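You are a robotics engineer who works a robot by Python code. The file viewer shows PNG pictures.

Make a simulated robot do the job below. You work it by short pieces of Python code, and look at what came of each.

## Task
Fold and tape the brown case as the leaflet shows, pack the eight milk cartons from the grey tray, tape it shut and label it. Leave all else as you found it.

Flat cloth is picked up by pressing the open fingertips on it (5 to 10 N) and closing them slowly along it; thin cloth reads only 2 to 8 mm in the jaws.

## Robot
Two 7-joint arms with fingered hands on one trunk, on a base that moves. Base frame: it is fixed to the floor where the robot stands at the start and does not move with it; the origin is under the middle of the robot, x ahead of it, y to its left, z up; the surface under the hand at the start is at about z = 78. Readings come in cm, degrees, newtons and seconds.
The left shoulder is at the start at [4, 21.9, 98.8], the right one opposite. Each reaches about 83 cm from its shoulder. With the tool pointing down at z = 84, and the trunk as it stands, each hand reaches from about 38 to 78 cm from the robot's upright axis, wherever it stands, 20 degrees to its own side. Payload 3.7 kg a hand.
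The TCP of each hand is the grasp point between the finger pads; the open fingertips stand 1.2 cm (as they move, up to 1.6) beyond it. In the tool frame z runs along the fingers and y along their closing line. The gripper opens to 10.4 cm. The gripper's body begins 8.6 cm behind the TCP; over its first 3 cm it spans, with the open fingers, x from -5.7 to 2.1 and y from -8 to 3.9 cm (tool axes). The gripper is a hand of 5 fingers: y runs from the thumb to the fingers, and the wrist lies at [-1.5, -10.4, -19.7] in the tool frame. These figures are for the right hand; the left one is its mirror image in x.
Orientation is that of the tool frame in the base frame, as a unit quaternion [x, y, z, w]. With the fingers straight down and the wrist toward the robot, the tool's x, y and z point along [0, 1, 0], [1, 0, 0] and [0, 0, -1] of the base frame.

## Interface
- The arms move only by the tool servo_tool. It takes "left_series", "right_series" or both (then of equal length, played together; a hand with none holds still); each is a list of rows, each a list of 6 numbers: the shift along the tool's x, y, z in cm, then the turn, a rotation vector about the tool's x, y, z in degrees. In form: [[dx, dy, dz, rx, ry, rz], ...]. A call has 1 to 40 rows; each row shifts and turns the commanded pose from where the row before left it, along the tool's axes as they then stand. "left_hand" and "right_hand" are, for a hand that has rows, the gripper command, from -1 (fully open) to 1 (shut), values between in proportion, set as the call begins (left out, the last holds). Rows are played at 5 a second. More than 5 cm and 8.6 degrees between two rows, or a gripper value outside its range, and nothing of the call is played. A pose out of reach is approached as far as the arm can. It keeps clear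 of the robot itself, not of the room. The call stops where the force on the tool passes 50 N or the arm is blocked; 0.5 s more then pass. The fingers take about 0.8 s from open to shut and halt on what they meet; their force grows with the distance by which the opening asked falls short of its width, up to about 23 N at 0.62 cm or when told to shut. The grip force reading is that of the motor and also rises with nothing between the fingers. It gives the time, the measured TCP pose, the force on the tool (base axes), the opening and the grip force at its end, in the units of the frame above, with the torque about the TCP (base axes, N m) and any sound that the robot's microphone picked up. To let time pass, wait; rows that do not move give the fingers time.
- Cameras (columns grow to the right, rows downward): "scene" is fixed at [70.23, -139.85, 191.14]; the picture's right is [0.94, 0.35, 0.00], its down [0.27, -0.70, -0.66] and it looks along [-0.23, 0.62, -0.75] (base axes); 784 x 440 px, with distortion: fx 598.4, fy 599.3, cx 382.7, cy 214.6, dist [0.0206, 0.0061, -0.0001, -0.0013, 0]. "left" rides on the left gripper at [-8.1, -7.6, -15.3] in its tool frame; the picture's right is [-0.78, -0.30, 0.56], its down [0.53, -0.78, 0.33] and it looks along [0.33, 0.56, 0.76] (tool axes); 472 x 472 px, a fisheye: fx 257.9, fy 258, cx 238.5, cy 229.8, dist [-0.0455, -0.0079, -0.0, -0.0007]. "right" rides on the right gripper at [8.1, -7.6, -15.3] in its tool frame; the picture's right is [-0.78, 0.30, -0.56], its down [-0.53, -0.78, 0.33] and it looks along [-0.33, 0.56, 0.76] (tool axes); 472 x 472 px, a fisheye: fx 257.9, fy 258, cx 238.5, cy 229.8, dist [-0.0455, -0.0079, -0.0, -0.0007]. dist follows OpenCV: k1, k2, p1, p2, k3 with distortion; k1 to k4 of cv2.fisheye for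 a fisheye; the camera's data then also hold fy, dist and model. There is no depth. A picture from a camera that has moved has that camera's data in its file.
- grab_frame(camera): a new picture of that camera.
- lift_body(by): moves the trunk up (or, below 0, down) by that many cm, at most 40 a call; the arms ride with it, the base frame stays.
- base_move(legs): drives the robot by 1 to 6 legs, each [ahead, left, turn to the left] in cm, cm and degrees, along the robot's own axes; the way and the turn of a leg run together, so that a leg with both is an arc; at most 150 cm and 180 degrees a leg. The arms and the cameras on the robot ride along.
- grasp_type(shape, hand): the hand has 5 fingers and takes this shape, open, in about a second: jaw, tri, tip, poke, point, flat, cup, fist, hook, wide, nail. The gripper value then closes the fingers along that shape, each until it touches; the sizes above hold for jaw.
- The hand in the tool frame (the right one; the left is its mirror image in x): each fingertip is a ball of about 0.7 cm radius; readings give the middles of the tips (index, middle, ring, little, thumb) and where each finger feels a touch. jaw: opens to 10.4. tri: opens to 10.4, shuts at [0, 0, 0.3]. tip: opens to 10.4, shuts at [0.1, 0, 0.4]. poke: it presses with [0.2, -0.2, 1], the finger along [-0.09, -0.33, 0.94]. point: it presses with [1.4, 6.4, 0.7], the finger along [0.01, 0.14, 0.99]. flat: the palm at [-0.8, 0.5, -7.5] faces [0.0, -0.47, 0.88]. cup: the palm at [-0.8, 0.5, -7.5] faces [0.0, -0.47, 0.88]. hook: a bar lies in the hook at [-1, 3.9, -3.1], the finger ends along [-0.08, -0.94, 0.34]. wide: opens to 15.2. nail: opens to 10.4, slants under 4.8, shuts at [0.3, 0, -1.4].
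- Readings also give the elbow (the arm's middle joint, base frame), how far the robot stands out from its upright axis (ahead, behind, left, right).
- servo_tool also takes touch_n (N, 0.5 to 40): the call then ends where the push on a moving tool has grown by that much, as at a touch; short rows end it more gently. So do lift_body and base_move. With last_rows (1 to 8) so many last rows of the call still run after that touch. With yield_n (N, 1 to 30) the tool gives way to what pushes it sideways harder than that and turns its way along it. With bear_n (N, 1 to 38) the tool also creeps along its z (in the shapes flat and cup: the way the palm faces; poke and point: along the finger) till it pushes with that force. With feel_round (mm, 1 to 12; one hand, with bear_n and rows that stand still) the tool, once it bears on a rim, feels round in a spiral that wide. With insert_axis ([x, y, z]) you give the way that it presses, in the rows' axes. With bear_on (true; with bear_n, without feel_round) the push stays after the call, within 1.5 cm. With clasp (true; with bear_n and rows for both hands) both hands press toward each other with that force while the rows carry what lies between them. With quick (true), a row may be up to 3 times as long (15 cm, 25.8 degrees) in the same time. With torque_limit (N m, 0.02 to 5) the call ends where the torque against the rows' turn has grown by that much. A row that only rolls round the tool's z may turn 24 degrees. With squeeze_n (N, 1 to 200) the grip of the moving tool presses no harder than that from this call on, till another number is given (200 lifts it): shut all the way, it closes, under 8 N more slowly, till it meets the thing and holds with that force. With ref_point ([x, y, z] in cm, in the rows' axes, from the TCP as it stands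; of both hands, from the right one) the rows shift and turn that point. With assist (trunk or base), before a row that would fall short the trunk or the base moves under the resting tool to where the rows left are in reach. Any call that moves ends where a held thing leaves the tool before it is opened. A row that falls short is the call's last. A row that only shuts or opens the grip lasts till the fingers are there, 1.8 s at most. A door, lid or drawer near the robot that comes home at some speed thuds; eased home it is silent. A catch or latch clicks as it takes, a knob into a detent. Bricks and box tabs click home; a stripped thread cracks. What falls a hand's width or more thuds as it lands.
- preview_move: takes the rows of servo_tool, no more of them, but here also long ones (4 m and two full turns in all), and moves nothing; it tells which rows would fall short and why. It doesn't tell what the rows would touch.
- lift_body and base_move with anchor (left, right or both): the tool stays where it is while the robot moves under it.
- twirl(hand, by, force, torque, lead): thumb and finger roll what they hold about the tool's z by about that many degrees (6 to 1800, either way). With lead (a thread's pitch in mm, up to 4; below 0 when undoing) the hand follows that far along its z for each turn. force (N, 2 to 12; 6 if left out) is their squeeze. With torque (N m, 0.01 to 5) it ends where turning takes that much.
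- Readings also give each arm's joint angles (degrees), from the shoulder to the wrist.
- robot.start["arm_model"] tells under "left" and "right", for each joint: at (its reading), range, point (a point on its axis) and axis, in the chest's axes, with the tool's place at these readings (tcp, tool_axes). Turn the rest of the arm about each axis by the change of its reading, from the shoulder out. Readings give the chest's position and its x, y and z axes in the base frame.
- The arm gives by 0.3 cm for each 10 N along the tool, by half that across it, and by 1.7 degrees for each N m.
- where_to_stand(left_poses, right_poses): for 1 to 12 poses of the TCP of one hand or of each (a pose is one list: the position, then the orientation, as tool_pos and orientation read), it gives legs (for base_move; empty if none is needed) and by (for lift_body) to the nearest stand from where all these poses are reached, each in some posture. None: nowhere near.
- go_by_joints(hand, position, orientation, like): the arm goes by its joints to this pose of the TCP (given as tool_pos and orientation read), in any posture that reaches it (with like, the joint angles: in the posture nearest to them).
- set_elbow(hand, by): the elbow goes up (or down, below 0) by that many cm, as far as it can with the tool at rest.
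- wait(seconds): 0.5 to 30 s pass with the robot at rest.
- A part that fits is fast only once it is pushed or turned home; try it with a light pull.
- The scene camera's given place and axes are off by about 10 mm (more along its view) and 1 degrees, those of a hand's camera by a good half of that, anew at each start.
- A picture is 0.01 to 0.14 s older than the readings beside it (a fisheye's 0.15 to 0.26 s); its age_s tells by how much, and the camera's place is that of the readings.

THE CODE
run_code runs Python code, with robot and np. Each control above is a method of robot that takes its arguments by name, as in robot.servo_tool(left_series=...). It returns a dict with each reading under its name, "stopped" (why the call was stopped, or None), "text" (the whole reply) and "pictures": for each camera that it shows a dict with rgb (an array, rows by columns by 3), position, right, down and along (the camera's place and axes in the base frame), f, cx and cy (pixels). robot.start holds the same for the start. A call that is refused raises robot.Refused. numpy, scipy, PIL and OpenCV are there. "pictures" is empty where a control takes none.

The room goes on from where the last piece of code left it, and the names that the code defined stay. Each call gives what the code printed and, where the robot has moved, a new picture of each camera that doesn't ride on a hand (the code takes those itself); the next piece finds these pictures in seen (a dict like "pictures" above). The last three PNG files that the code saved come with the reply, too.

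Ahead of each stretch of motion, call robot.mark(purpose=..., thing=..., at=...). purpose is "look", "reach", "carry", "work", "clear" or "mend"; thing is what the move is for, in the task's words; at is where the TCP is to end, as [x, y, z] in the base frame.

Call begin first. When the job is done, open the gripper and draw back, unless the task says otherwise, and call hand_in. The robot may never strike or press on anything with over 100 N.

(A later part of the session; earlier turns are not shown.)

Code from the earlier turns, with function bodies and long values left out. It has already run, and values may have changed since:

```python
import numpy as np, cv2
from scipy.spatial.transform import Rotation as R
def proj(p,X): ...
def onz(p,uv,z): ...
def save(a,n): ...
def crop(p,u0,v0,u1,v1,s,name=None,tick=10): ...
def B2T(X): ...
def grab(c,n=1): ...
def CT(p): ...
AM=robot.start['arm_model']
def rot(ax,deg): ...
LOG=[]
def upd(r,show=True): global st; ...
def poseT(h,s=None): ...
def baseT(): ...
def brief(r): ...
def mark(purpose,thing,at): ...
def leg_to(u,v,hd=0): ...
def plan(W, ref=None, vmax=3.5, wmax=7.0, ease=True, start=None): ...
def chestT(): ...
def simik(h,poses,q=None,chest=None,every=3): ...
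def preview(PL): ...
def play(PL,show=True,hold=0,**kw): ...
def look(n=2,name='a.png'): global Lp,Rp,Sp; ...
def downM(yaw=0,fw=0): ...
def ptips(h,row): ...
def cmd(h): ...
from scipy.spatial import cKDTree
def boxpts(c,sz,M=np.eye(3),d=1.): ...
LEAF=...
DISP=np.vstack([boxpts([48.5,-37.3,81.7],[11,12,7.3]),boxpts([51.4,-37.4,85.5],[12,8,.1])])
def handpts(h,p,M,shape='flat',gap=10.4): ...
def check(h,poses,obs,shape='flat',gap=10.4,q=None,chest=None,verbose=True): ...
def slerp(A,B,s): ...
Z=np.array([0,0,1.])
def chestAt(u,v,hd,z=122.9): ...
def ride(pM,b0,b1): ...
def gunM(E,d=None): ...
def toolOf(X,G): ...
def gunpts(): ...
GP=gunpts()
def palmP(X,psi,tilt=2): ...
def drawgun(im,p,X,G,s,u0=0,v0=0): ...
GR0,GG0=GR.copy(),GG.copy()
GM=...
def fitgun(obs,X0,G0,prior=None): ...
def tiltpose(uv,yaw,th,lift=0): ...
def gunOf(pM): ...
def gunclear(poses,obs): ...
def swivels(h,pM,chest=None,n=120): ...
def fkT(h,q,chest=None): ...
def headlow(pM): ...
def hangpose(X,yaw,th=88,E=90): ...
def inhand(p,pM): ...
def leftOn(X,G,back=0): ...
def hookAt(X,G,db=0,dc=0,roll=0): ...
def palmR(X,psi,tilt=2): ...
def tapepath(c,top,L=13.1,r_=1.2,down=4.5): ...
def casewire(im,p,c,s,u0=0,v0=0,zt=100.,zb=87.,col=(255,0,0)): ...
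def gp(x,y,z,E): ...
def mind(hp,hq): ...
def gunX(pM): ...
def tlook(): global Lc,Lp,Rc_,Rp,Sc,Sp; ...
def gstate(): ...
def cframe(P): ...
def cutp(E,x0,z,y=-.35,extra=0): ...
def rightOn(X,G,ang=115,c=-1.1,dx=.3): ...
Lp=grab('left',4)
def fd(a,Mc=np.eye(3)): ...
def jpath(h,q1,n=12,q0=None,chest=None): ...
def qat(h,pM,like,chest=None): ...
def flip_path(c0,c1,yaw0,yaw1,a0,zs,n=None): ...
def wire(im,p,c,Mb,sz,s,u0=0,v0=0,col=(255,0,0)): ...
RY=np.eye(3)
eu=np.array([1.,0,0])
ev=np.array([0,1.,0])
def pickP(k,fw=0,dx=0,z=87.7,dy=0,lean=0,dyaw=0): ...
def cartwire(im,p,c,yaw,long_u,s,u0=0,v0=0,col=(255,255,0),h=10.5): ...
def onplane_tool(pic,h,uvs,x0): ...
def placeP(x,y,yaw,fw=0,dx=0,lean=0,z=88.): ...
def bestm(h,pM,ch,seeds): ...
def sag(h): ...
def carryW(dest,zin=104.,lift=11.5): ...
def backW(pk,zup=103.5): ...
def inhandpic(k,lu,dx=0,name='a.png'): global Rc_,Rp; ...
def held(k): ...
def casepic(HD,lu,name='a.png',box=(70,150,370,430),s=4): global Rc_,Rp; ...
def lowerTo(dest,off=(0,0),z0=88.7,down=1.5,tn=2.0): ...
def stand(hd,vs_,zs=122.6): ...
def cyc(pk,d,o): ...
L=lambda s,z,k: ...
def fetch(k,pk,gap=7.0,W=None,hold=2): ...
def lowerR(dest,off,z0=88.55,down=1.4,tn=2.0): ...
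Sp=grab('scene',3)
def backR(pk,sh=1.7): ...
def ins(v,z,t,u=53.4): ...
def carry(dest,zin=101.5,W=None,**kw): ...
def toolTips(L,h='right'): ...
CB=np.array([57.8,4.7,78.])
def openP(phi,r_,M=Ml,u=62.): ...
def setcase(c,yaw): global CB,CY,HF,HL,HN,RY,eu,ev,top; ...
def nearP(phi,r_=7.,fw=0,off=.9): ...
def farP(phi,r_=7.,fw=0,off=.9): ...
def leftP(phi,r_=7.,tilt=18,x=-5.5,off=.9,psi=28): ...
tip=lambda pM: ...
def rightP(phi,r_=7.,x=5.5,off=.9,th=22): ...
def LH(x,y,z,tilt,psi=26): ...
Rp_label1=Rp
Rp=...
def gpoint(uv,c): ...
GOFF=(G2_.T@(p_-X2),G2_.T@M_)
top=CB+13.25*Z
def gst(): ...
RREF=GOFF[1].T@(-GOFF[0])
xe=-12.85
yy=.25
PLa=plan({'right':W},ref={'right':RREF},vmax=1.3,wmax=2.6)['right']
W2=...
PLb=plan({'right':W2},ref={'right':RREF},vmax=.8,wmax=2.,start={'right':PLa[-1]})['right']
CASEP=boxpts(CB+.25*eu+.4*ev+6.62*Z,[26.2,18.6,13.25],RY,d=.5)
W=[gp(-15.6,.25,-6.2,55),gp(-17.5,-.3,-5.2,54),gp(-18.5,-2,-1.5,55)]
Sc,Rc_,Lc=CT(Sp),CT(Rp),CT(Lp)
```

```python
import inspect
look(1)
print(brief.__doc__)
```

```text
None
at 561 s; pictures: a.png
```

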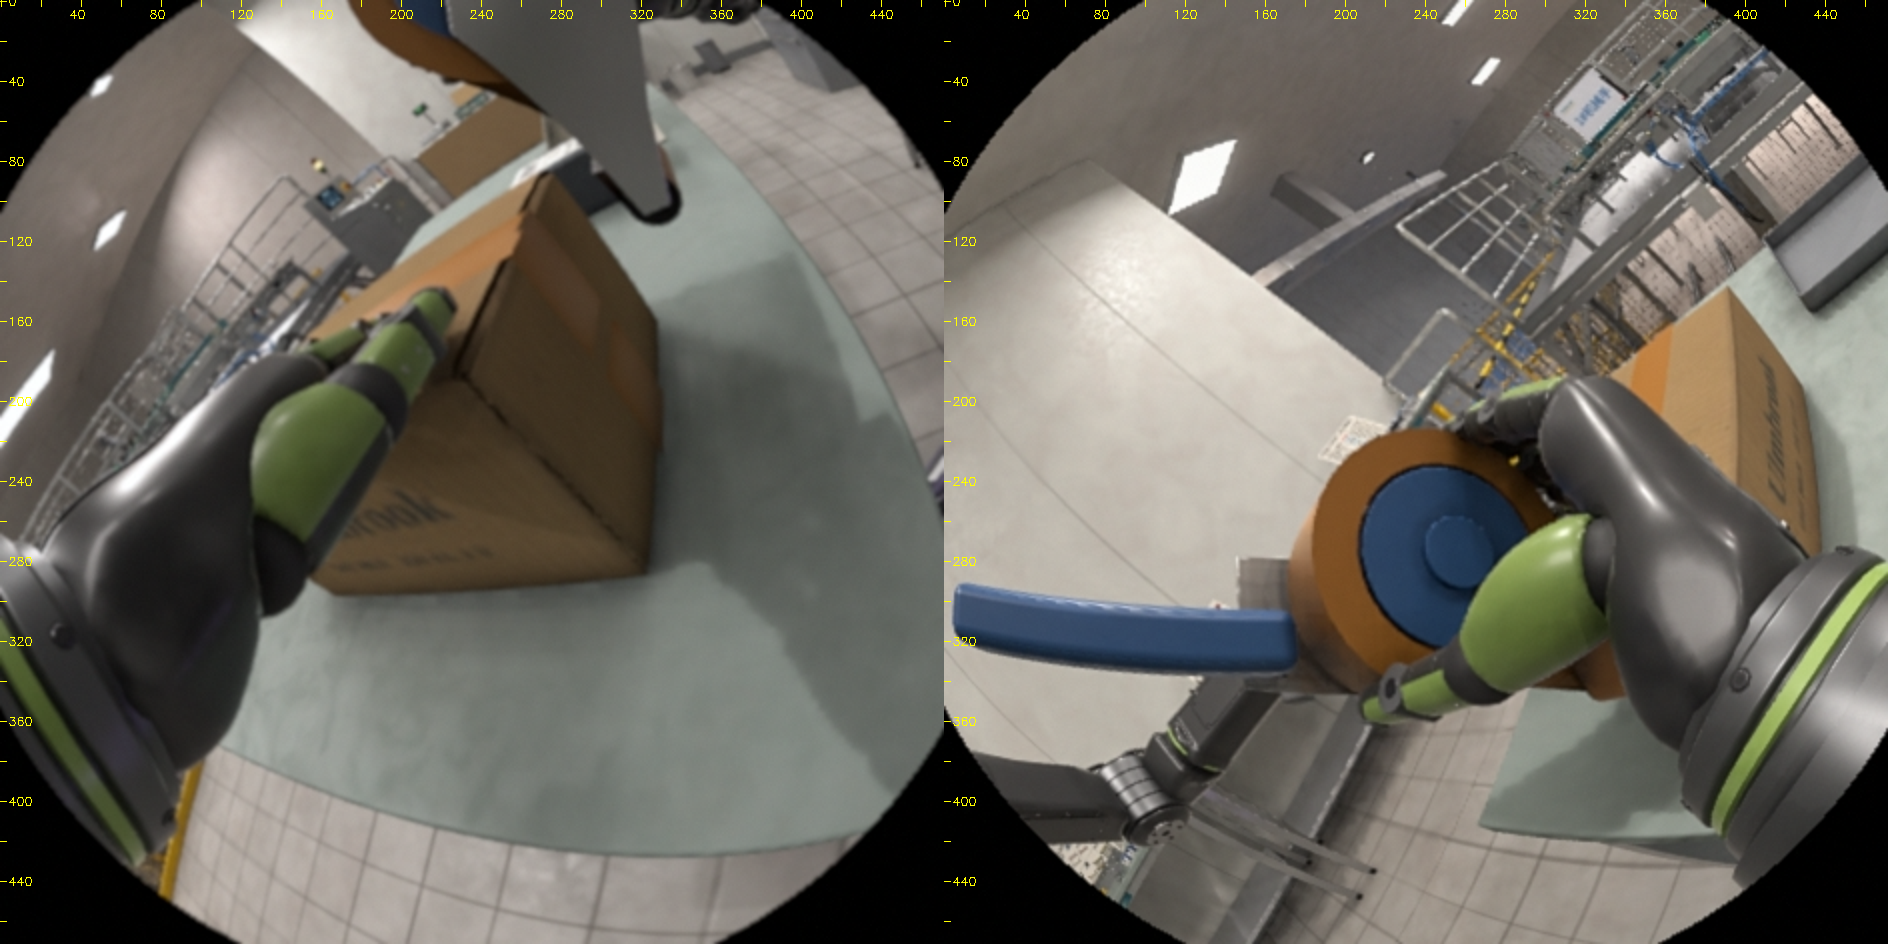

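```python
print(GM)
print(GOFF)
print(GR0,GG0)
X,G=gunOf(poseT('right')); print(X,G)
print(poseT('right'),poseT('left'))
print(AM['right']['range'],AM['left']['range'])
```

```text
{'roller': (0, 0, -2.6), 'hub': (10.48, 5.85, -2.7), 'tail': (28.95, 3.3, -1.25), 'hhead': (16.6, 3.39, -1.55), 'pc1': (17.8, 7.2, 2.7), 'pc2': (17.75, 2.1, 2.8), 'blade': (1.0, 2.38, -2.5), 'rollerB': (0, 0, 2.6), 'tailc': (29.1, 3.3, 0.1), 'disc': (10.48, 5.85, -2.5), 'pc1o': (17.8, 7.2, 3.1), 'pc2o': (17.75, 2.1, 3.1)}
(array([11.05,  5.86, -0.83]), array([[ 0.9 , -0.43,  0.1 ],
       [ 0.43,  0.9 ,  0.05],
       [-0.11,  0.  ,  0.99]]))
[ 76.9  -78.35  81.1 ] [[-0.17  0.98 -0.  ]
 [ 0.98  0.17 -0.  ]
 [ 0.    0.   -1.  ]]
[39.54  2.83 89.84] [[-0.57  0.81  0.1 ]
 [ 0.06 -0.08  0.99]
 [ 0.82  0.58 -0.  ]]
(array([ 37.9 ,   2.22, 102.25]), array([[-0.18,  0.98,  0.08],
       [-0.09, -0.09,  0.99],
       [ 0.98,  0.17,  0.11]])) (array([49.31, 16.65, 86.07]), array([[ 0.94,  0.32,  0.13],
       [ 0.35, -0.88, -0.34],
       [ 0.01,  0.36, -0.93]]))
[[-66.0, 170.0], [-23.0, 147.0], [-147.0, 147.0], [2.0, 144.0], [-164.0, 164.0], [-115.0, 115.0], [-172.0, 172.0]] [[-66.0, 170.0], [-23.0, 147.0], [-147.0, 147.0], [2.0, 144.0], [-164.0, 164.0], [-115.0, 115.0], [-172.0, 172.0]]
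at 561 s; pictures: none, as the robot has not moved
```

```python
Rp=CT(grab('right',3)) if 'CT' in globals() else None
Lp=CT(grab('left',3)); Sp=CT(grab('scene',3))
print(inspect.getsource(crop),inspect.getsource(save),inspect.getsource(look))
X,G=gunOf(poseT('right'))
im=cv2.resize(Rp['rgb'][130:430,0:400],None,fx=4,fy=4,interpolation=cv2.INTER_CUBIC)
drawgun(im,Rp,X,G,4,0,130)
save(im,'b.png') 
uv=proj(Sp,X)[0]; print(uv)
im=cv2.resize(Sp['rgb'],None,fx=2.5,fy=2.5,interpolation=cv2.INTER_CUBIC)
drawgun(im,Sp,X,G,2.5,0,0); drawgun(im,Sp,GR0,GG0,2.5,0,0)
save(im,'c.png')
```

```text
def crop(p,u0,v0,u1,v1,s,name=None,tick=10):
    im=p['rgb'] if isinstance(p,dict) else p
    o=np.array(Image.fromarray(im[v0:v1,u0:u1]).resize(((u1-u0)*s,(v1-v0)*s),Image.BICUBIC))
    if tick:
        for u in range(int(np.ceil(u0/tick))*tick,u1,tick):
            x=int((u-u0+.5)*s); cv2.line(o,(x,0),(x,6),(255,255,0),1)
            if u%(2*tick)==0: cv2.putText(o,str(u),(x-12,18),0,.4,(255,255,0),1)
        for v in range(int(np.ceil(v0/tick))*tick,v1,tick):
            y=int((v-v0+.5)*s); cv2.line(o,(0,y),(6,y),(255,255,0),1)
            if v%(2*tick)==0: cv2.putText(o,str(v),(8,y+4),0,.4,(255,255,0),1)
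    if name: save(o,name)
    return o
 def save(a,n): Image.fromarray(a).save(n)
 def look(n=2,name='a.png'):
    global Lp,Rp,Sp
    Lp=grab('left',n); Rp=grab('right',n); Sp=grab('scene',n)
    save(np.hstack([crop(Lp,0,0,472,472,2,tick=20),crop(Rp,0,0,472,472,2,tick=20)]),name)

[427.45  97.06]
at 561 s; pictures: b.png, c.png
```

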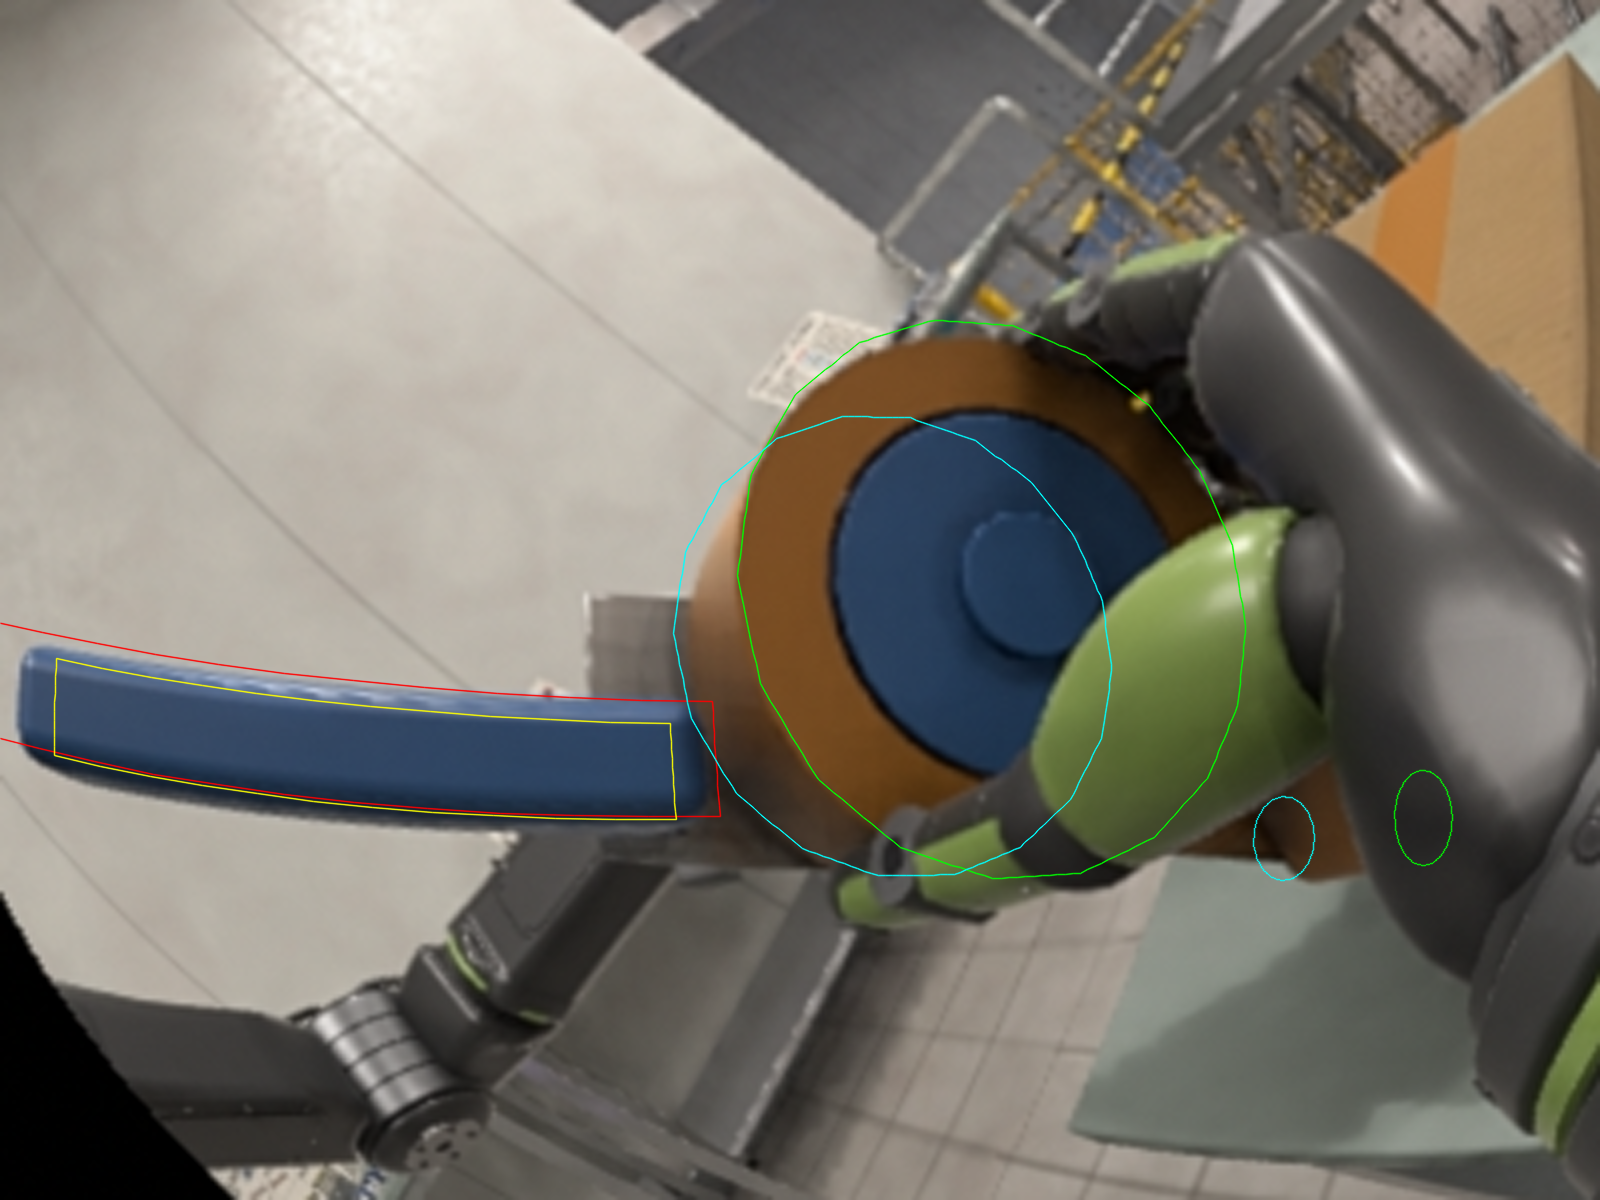

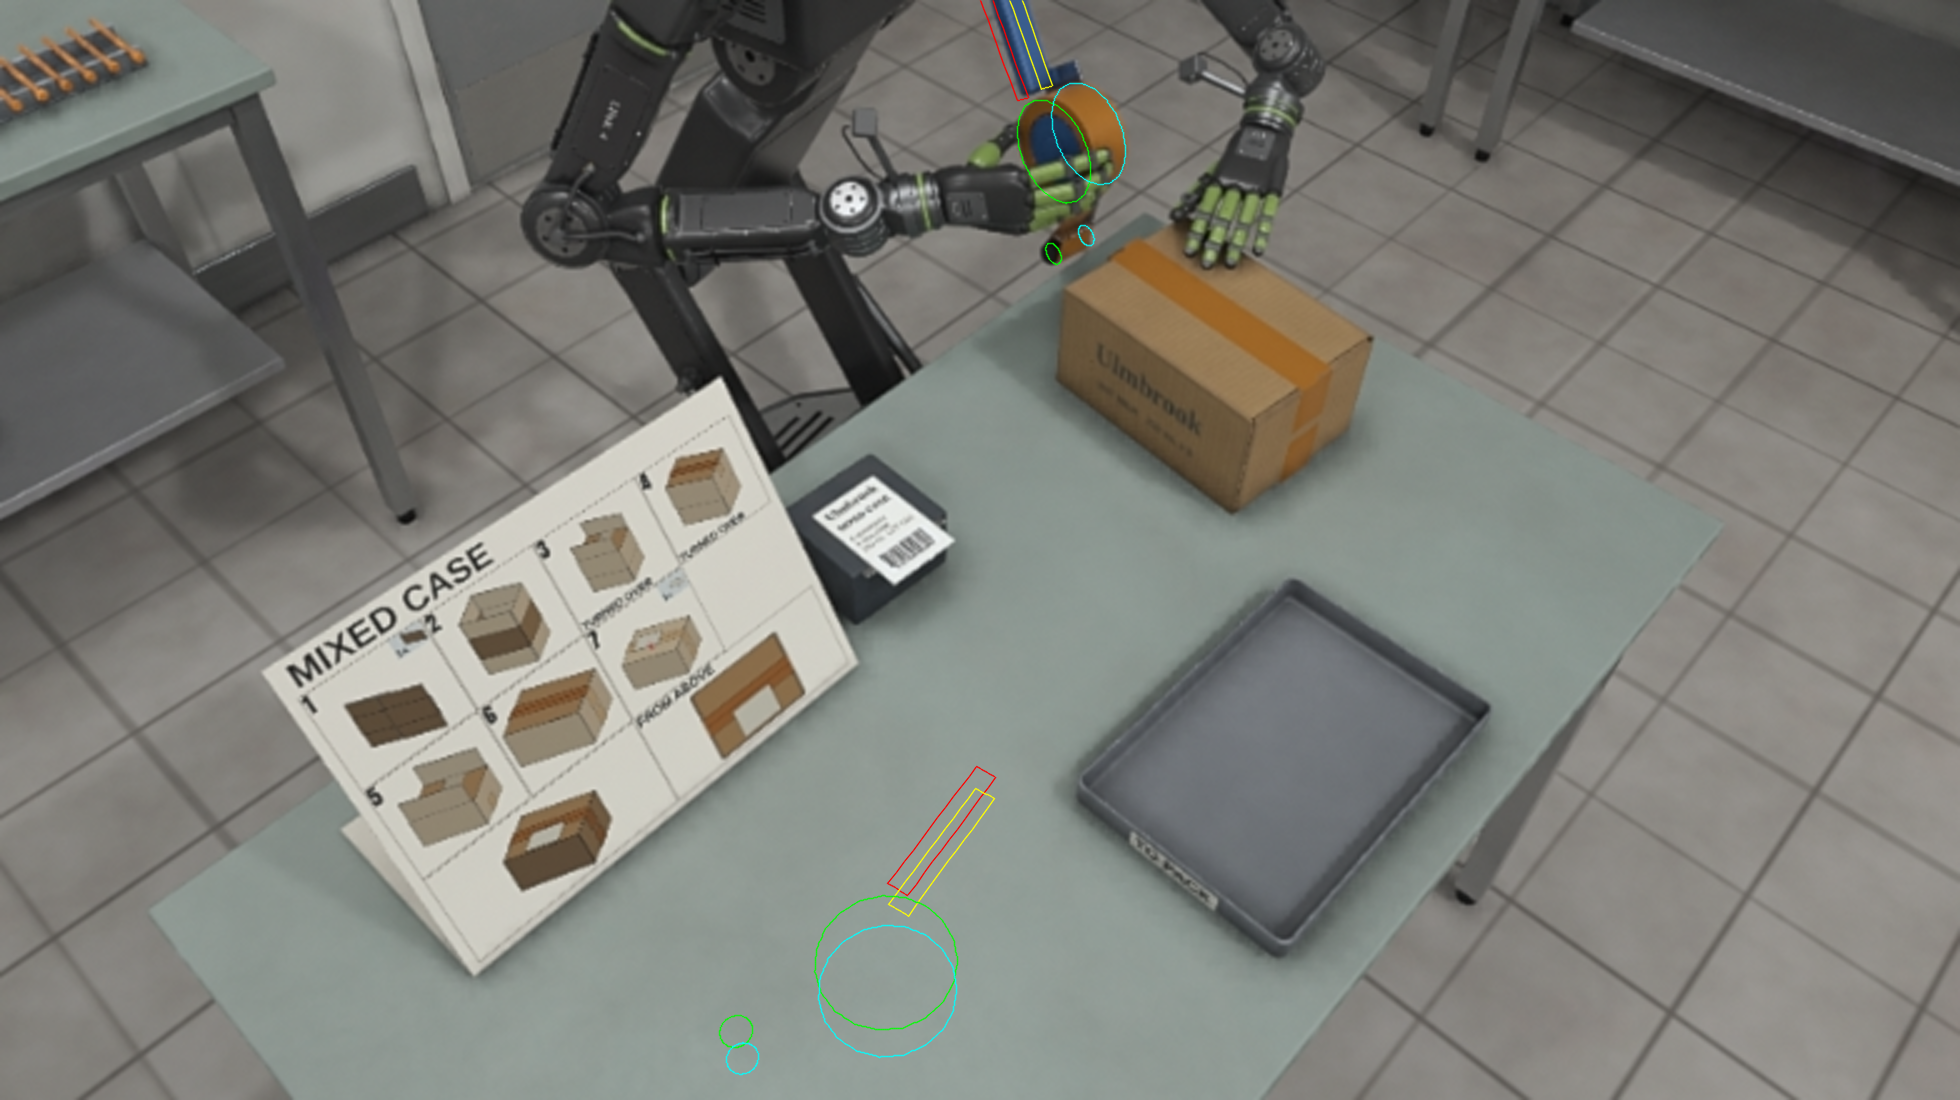

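```python
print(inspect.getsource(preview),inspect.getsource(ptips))
pR=poseT('right'); X,G=gunOf(pR)
Xn,Gn,r_=fitgun([(Rp,'tail',(6,130+172)),(Rp,'hub',(259,130+146)),(Rp,'pc1',(147,130+149))],X,G,prior=((10.5,6,0.),X+G@np.array([10.5,6,0.]),10))
print(Xn,np.degrees(R.from_matrix(G.T@Gn).as_rotvec()),r_)
im=cv2.resize(Rp['rgb'][130:430,0:400],None,fx=4,fy=4,interpolation=cv2.INTER_CUBIC)
drawgun(im,Rp,Xn,Gn,4,0,130); save(im,'b.png')
PF=toolOf(GR0,GG0); print(PF)
for b in [(7.6,-27,26),(7.6,-30,20),(7.6,-36,15),(7.6,-40,12)]:
    ch=chestAt(*b); print(b); swivels('right',PF,ch,n=60)
```

```text
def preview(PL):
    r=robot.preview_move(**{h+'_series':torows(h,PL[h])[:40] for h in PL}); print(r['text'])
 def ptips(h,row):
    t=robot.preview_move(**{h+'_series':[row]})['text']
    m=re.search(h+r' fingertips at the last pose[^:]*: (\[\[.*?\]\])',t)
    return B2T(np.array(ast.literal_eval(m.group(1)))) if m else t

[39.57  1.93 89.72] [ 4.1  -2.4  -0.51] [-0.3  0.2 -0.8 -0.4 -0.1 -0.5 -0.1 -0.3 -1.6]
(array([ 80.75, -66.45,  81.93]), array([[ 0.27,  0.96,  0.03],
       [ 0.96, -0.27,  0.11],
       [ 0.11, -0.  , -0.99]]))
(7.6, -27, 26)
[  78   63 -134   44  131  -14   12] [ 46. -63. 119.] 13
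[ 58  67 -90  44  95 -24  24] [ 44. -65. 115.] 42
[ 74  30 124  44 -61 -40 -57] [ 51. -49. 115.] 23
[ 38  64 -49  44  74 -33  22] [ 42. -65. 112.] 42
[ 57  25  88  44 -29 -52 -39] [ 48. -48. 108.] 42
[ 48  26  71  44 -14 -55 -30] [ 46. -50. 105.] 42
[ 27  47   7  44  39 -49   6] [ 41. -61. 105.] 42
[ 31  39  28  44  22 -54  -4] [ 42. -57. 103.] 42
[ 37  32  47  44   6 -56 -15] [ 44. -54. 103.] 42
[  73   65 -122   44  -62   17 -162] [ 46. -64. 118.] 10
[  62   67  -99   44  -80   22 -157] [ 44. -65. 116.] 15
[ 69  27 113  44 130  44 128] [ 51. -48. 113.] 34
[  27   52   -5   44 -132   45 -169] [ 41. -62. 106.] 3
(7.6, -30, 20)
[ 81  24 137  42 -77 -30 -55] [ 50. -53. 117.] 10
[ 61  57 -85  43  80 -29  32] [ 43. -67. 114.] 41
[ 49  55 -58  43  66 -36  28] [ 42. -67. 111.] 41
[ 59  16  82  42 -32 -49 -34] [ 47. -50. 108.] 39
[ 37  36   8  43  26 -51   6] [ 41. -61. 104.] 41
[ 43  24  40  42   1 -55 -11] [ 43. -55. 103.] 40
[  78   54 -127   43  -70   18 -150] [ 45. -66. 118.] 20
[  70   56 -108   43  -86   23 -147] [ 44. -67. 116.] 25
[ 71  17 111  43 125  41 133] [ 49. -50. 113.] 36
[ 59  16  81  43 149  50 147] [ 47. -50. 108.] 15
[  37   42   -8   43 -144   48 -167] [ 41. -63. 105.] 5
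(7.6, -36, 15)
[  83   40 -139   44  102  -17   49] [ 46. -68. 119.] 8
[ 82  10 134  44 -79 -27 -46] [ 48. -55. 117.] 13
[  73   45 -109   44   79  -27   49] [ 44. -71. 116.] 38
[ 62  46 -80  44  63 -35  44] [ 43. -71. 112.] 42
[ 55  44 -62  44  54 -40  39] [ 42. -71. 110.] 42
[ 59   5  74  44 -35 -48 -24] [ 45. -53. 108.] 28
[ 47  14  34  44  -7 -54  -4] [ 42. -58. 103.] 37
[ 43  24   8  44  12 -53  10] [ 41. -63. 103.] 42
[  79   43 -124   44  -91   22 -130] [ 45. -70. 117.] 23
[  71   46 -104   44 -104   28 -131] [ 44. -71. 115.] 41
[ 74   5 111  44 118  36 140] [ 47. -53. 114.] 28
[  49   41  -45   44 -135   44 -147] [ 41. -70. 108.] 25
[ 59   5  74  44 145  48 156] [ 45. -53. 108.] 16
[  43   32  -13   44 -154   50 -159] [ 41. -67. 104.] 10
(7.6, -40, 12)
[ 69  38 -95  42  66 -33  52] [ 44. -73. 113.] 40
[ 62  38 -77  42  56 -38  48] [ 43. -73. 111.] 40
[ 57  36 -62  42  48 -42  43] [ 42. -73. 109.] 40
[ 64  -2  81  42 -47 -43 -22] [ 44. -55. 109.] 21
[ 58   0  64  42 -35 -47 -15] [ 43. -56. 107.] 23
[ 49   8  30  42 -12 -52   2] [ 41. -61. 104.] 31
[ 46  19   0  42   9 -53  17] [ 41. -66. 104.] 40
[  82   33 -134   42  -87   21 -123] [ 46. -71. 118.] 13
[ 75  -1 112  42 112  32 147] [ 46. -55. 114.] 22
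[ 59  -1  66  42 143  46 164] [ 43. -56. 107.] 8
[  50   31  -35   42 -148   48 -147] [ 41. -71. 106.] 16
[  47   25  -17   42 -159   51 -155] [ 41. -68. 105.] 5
at 561 s; pictures: b.png
```

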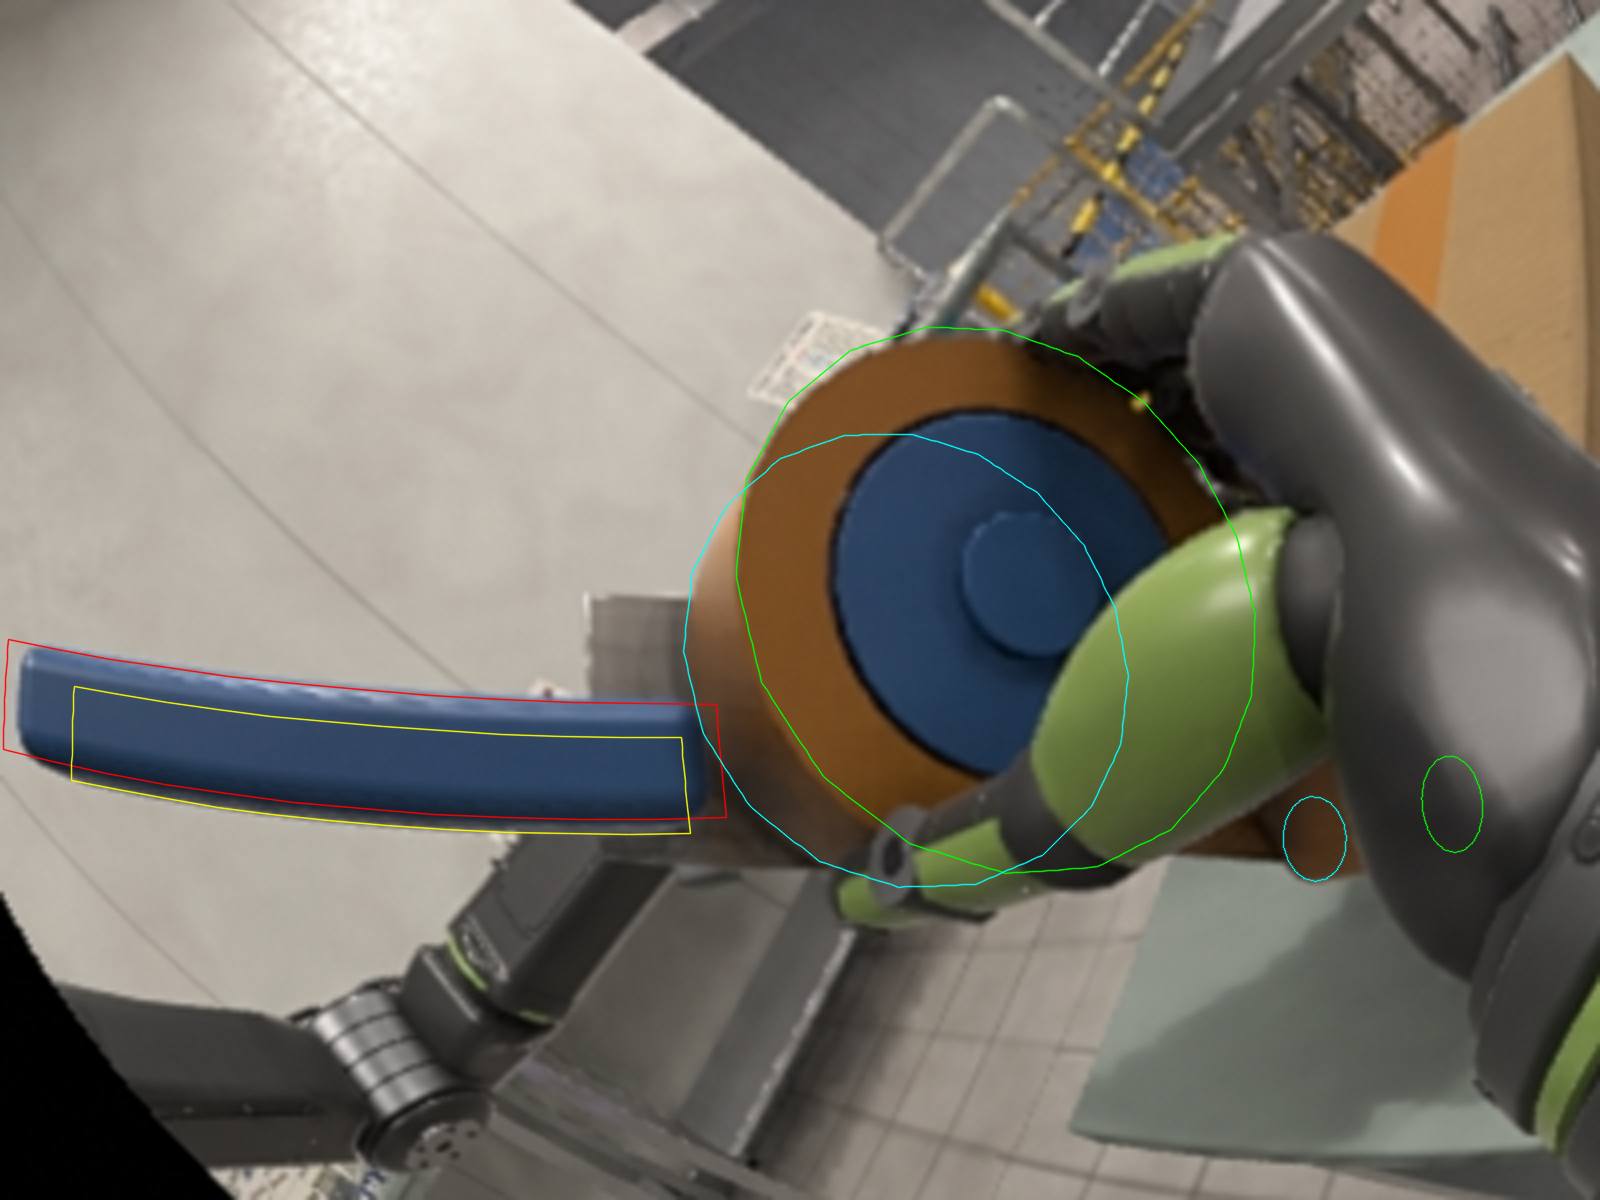

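```python
G_=G@rot([0,1,0],-3); X_=X+G@np.array([10.5,6,0])-G_@np.array([10.5,6,0])
GOFF=(G_.T@(pR[0]-X_),G_.T@pR[1]); print(GOFF)
print(LOG[-1].keys())
for i,l in enumerate(LOG):
    if 'right_tool_pos' in l:
        p=B2T(l['right_tool_pos'])
        if p[1]<-45 and p[0]>55: print(i,l['time'],p.round(1),np.round(l['right_joint angles']).astype(int),B2T(l['right_elbow']).round(),[ (k,l[k]) for k in l if k.startswith('robot')])
print(robot.preview_move(right_series=[[0,0,1,0,0,0]])['text'])
```

```text
(array([11.01,  5.86, -0.86]), array([[ 0.89, -0.43,  0.16],
       [ 0.43,  0.9 ,  0.05],
       [-0.16,  0.03,  0.99]]))
dict_keys(['stopped', 'time', 'left_tool_pos', 'left_orientation', 'left_wrist_force', 'left_still pressing with', 'left_torque', 'left_finger_gap', 'left_grip_force', 'left_shape', 'left_fingertips', 'left_touch', 'left_joint angles', 'left_elbow', 'right_tool_pos', 'right_orientation', 'right_wrist_force', 'right_torque', 'right_finger_gap', 'right_grip_force', 'right_shape', 'right_fingertips', 'right_touch', 'right_joint angles', 'right_elbow', "right joints allow a turn about the tool's z of", 'trunk travel left (down, up)', 'robot x, y, heading', 'stands out', 'chest position', 'chest axes', 'stops so far'])
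64 183.1 [ 76.4 -55.5  89.5] [ 65  80 -87  79  74 -34  25] [ 41. -68. 120.] [('robot x, y, heading', [-3.5, -26.72, 3.7])]
65 187.7 [ 76.4 -56.7  81. ] [ 58  73 -93  64 103 -19   2] [ 42. -66. 117.] [('robot x, y, heading', [-3.5, -26.72, 3.7])]
66 190.0 [ 76.4 -56.7  81. ] [ 58  73 -93  64 103 -19   2] [ 42. -66. 117.] [('robot x, y, heading', [-3.5, -26.72, 3.7])]
67 192.0 [ 76.5 -56.5  86. ] [ 64  78 -92  70  95 -26  10] [ 41. -68. 119.] [('robot x, y, heading', [-3.5, -26.72, 3.7])]
68 197.9 [ 76.2 -49.   95.4] [ 57  88 -89  88  76   7  64] [ 37. -71. 121.] [('robot x, y, heading', [-3.5, -26.72, 3.7])]
every row is in reach
right fingertips at the last pose, as now bent (base frame): [[41.7, -14.6, 103.8], [41.9, -14.2, 102.1], [41.7, -14.3, 100.4], [41.1, -15.8, 98.7], [31.4, -9.1, 101.4]]
at 561 s; pictures: scene
```

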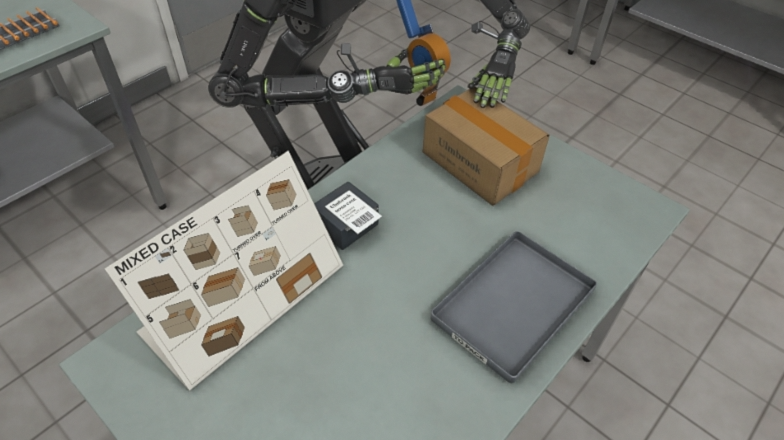

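```python
b0=baseT(); bG=np.array([7.6,-27,26.])
PF=toolOf(GR0,GG0); print(PF)
# carry pose (at the present stand): handle still 25 deg up
Gc=rot(Z,-10)@GG0; Gc=rot(np.cross(Gc[:,0],Z),25)@Gc; print('a',Gc[:,0])
Mc=Gc@GOFF[1]; PC=(np.array([60,-24,103.]),Mc)
qC=qat('right',PC,[50,70,-85,85,80,-20,20]); print(qC.round())
jp=jpath('right',qC,8)
for p,M in jp: print(p.round(1),M[:,2].round(2),gunOf((p,M))[0].round(1),(gunOf((p,M))[1][:,0]).round(2))
print(gunclear(jp,{'case':CASEP,'leaf':LEAF,'disp':DISP}))
check('right',jp,{'case':CASEP,'leaf':LEAF,'disp':DISP},'jaw',11)
print('ridden',ride(PC,b0,bG))
```

```text
(array([ 80.75, -66.49,  81.96]), array([[ 0.27,  0.96,  0.02],
       [ 0.95, -0.27,  0.16],
       [ 0.16, -0.03, -0.99]]))
a [-0.    0.91  0.42]
[ 69.  77. -70. 108.  71. -55.  80.]
[ 36.7   5.1 103.6] [-0.16  0.98  0.08] [38.8  5.3 91.3] [-0.62 -0.01  0.78]
[ 36.1   6.4 102.9] [-0.35  0.93 -0.03] [38.5  5.7 90.6] [-0.63 -0.04  0.78]
[ 36.9   5.9 101. ] [-0.47  0.86 -0.19] [39.5  3.3 89. ] [-0.62  0.02  0.79]
[39.6  3.5 98.8] [-0.5   0.79 -0.36] [42.  -1.5 87.6] [-0.6   0.17  0.78]
[44.1 -0.7 97.3] [-0.46  0.72 -0.52] [45.7 -8.3 87.5] [-0.56  0.39  0.73]
[49.7 -6.8 97.3] [-0.35  0.66 -0.66] [ 49.6 -16.5  89.3] [-0.46  0.62  0.63]
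[ 55.4 -14.7  99.2] [-0.18  0.62 -0.77] [ 52.6 -25.1  92.9] [-0.27  0.81  0.51]
[ 60. -24. 103.] [ 0.05  0.56 -0.83] [ 54.1 -33.6  97.6] [-0.    0.91  0.42]
{'case': (0.2, 4), 'leaf': (13.4, 7), 'disp': (8.0, 6)}
right n 8 ik err 0.0 margin 17 q [ 79  77 -82 108  73 -53  81] el [ 25. -49. 122.] {'hand-case': (1.6, 4)}
ridden (array([ 68.  , -34.68, 103.  ]), array([[ 0.2 ,  0.97, -0.12],
       [ 0.83, -0.1 ,  0.55],
       [ 0.52, -0.21, -0.83]]))
at 561 s; pictures: none, as the robot has not moved
```

```python
Gc=rot(Z,-10)@GG0; Gc=rot(np.cross(Gc[:,0],Z),10)@Gc
Mc=Gc@GOFF[1]; PC=(np.array([61,-24,101.]),Mc)
qC=qat('right',PC,[55,70,-88,90,70,-35,60]); print(qC.round())
jp=jpath('right',qC,8)
Ps=[(37.7,2.2,104.),(38.5,1.5,105),(40.5,0,105.5),(43.5,-2.5,105.5),(47.5,-6.5,105),(52,-11.5,104),(56.5,-17.5,102.5),(61,-24,101)]
WR=[(np.array(p,float),M) for p,(_,M) in zip(Ps,jp)]
pL,ML=cmd('left'); ML1=downM(-80)
WL=[(pL+np.array([2.5,-3,0])*s**2+Z*13*(1-(1-s)**2),slerp(ML,ML1,s)) for s in np.linspace(0,1,9)[1:]]
PL=plan({'right':WR,'left':WL},vmax=3.5,wmax=7)
print(len(PL['right']))
print(gunclear(PL['right'],{'case':CASEP,'leaf':LEAF,'disp':DISP}))
check('right',PL['right'],{'case':CASEP,'leaf':LEAF,'disp':DISP},'jaw',11)
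check('left',PL['left'],{'case':CASEP},'flat')
dm=[]
for pr,pl in zip(PL['right'],PL['left']):
    X,G=gunOf(pr); Y=X+GP@G.T; H,rr=handpts('left',*pl); dm.append((cKDTree(Y).query(H)[0]-rr).min())
print(np.round(dm,1))
simik('right',PL['right']); preview(PL)
```

```text
[ 75.  70. -76. 108.  58. -67.  84.]
22
{'case': (1.0, 7), 'leaf': (13.1, 21), 'disp': (9.9, 21)}
right n 22 ik err 0.0 margin 16 q [ 60  68 -58 108  55 -72  81] el [ 28. -47. 117.] {}
left n 22 ik err 0.0 margin 40 q [ 66  30 -62  87  92 -75 -41] el [ 28.  41. 112.] {'hand-case': (-0.6, 0)}
[ 8.1  7.9  7.8  7.8  7.7  7.2  6.8  6.7  6.8  6.5  6.7  7.4  8.3  9.3 10.8 10.8  9.6  8.   7.2  7.5  8.4  9. ]
right 0 [-22  26 -19 128 128 -13 -25] err 0.0 el [  5. -35.  95.] wr [ 28. -17.  97.]
right 3 [ -6  40 -23 123 131 -25 -15] err 0.0 el [ 14. -40.  98.] wr [ 35. -20. 100.]
right 6 [ 18  54 -34 118 128 -35   3] err 0.0 el [ 23. -44. 105.] wr [ 42. -22. 107.]
right 9 [ 40  60 -45 113 116 -49  22] err 0.0 el [ 28. -45. 111.] wr [ 48. -23. 114.]
right 12 [ 54  63 -50 109 101 -61  38] err 0.0 el [ 29. -45. 114.] wr [ 50. -25. 120.]
right 15 [ 59  65 -54 109  85 -67  53] err 0.0 el [ 29. -46. 116.] wr [ 50. -26. 122.]
right 18 [ 61  67 -57 109  68 -71  68] err 0.0 el [ 29. -47. 117.] wr [ 50. -27. 122.]
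right 21 [ 60  68 -58 108  55 -72  81] err 0.0 el [ 28. -47. 117.] wr [ 50. -27. 120.]
every row is in reach
left fingertips at the last pose, as now bent (base frame): [[49.8, -16.2, 100.8], [51.9, -17.6, 100.3], [54.2, -17.2, 100.7], [56.8, -15.7, 102.1], [48.0, -11.7, 103.1]]
right fingertips at the last pose, as now bent (base frame): [[51.5, -49.8, 100.4], [50.1, -50.5, 99.6], [48.6, -51.3, 99.5], [47.2, -52.7, 100.7], [43.2, -41.3, 101.4]]
at 561 s; pictures: scene
```

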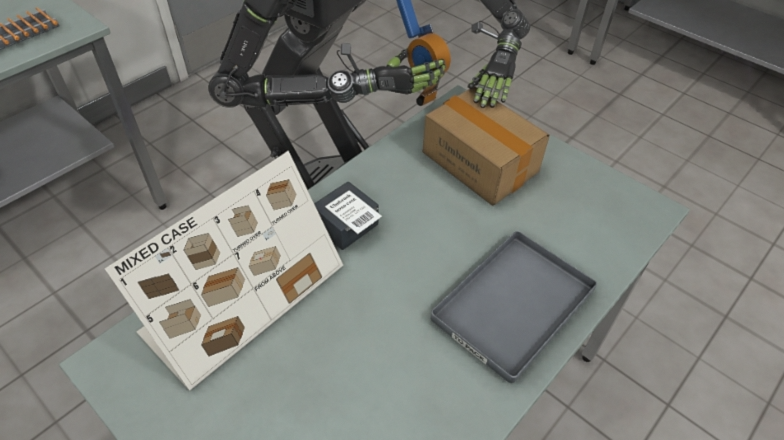

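```python
Ps=[(37.6,1.8,105.),(38.2,.3,107),(40,-2,108),(43,-5,108),(47.2,-9,107),(52,-13.5,105.3),(56.5,-18.5,103.2),(61,-24,101.5)]
WR=[(np.array(p,float),M) for p,(_,M) in zip(Ps,jp)]
PL=plan({'right':WR,'left':WL},vmax=3.5,wmax=7)
gc=gunclear(PL['right'],{'case':CASEP,'leaf':LEAF,'disp':DISP}); print(gc)
if gc['case'][0]>2.5:
    mark('carry','tape gun',WR[-1][0])
    r=play(PL)
    look(1)
```

```text
{'case': (3.3, 7), 'leaf': (13.2, 21), 'disp': (10.4, 21)}
t 566.6 stopped: None
  left p [51.72 13.94 98.41] y [ 0.18 -0.98 -0.  ] z [-0.01 -0.   -1.  ] F [0.33 0.25 0.  ] T [ 0.01 -0.01  0.02] gap 0.02 gf 0.0 q [ 65  31 -60  88  91 -76 -40] el [ 28.  41. 112.]
  right p [ 60.91 -24.2  101.52] y [ 0.9  -0.42 -0.1 ] z [ 0.04  0.33 -0.94] F [ 0.03  0.45 -3.3 ] T [-0.03 -0.03  0.02] gap 9.88 gf 23.4 q [ 56  68 -52 110  55 -75  80] el [ 28. -47. 116.]
  | right_touch: [[0.55, 5.42, -0.6], [-1.12, 5.38, 0.53], [-2.55, 5.0, 0.12], -, [0.04, -5.11, -1.1]]
  | left joints allow a turn about the tool's z of: [130.0, -200.0]
  | right joints allow a turn about the tool's z of: [130.0, -200.0]
  | stops so far: 1
at 567 s; pictures: scene, a.png
```

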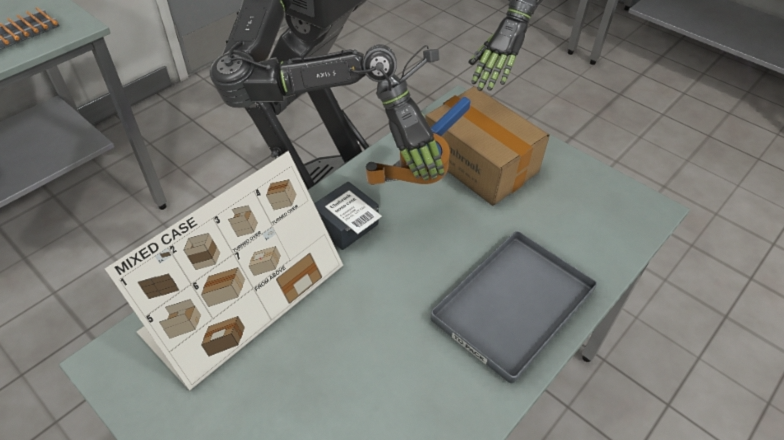

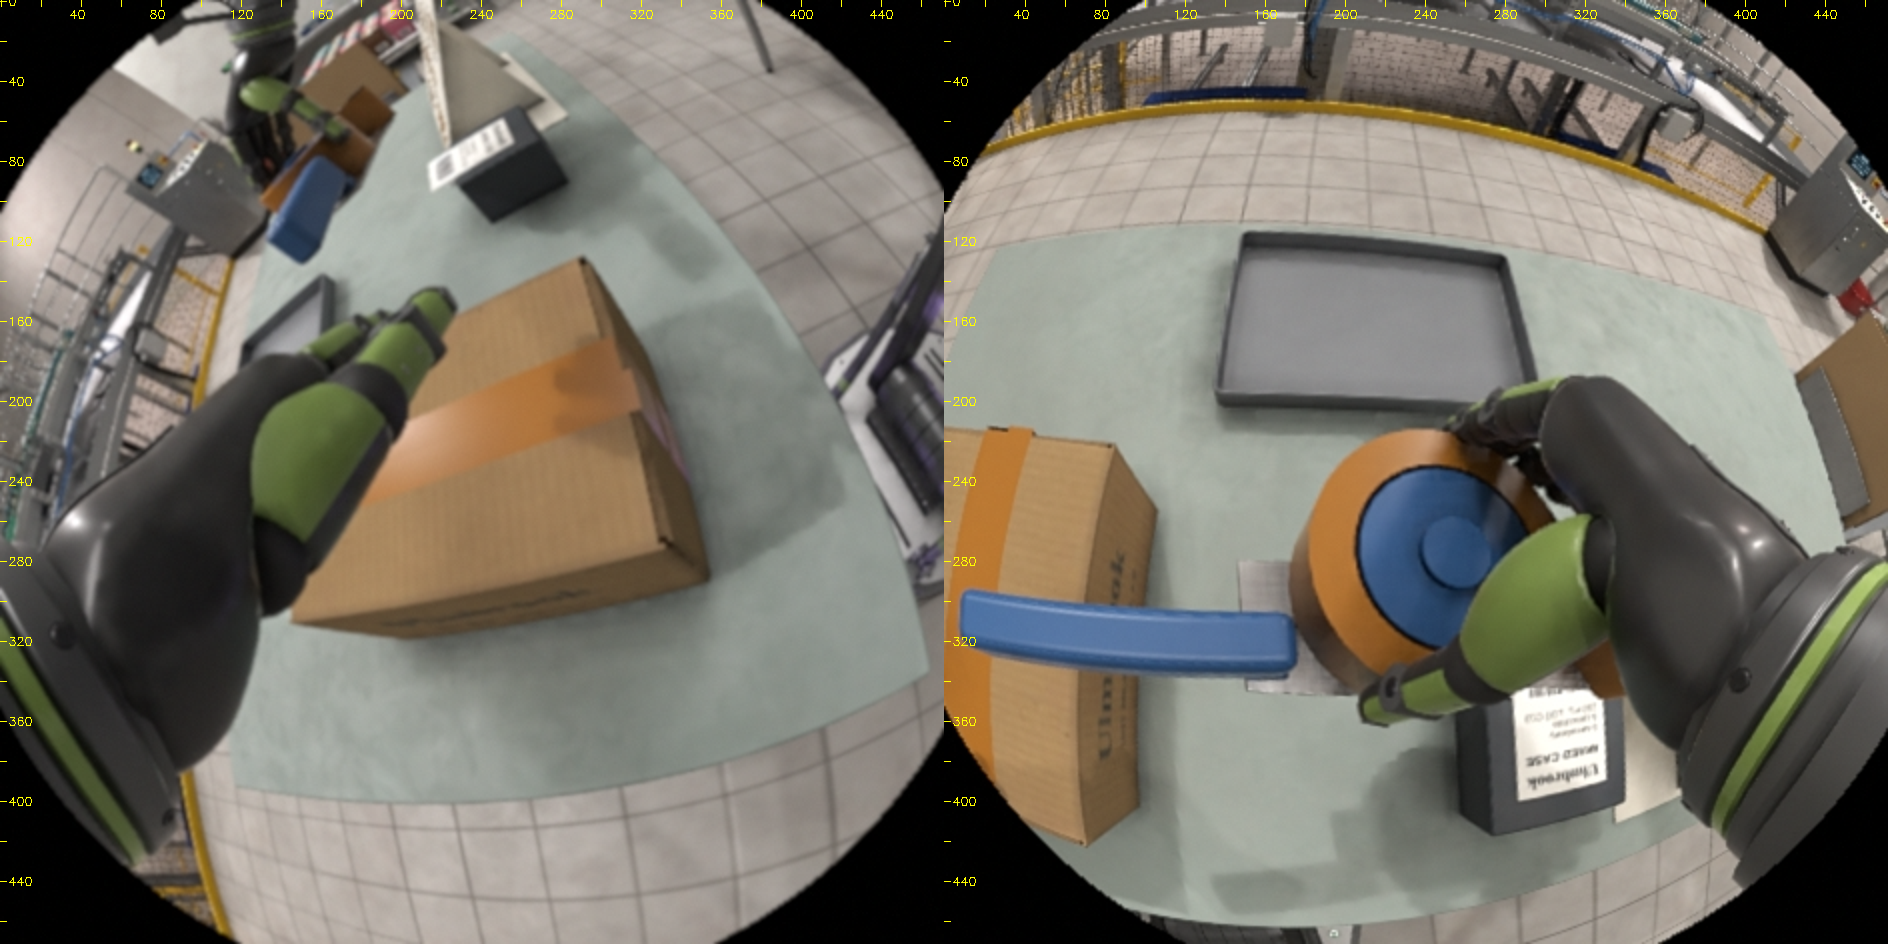

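```python
PICS_case=(CT(Lp),CT(Rp),CT(Sp))
bG=np.array([7.3,-27,26.])
mark('carry','tape gun',ride(poseT('right'),baseT(),bG)[0])
r=upd(robot.base_move(legs=[leg_to(*bG)]))
print(baseT(),chestT()[0])
look(1)
```

```text
t 569.2 stopped: None
  left p [48.95 -1.28 98.44] y [ 0.45 -0.89 -0.  ] z [-0.  0. -1.] F [-0.64  0.49 -0.2 ] T [ 0.04 -0.02 -0.04] gap 0.02 gf 0.0 q [ 65  30 -60  88  91 -76 -40] el [ 18.  18. 112.]
  right p [ 68.59 -35.13 101.33] y [ 0.98 -0.14 -0.1 ] z [-0.05  0.33 -0.94] F [ 0.43 -0.25 -4.7 ] T [ 0.01 -0.04  0.  ] gap 9.88 gf 23.0 q [ 56  68 -52 110  55 -75  80] el [ 44. -66. 116.]
  | right_touch: [[0.66, 5.38, -0.62], [-1.15, 5.38, 0.51], [-2.65, 5.02, 0.22], -, [0.01, -5.17, -1.1]]
  | stops so far: 1
[  7.21 -27.74  25.7 ] [  7.5  -27.82 122.75]
at 569 s; pictures: scene, a.png
```

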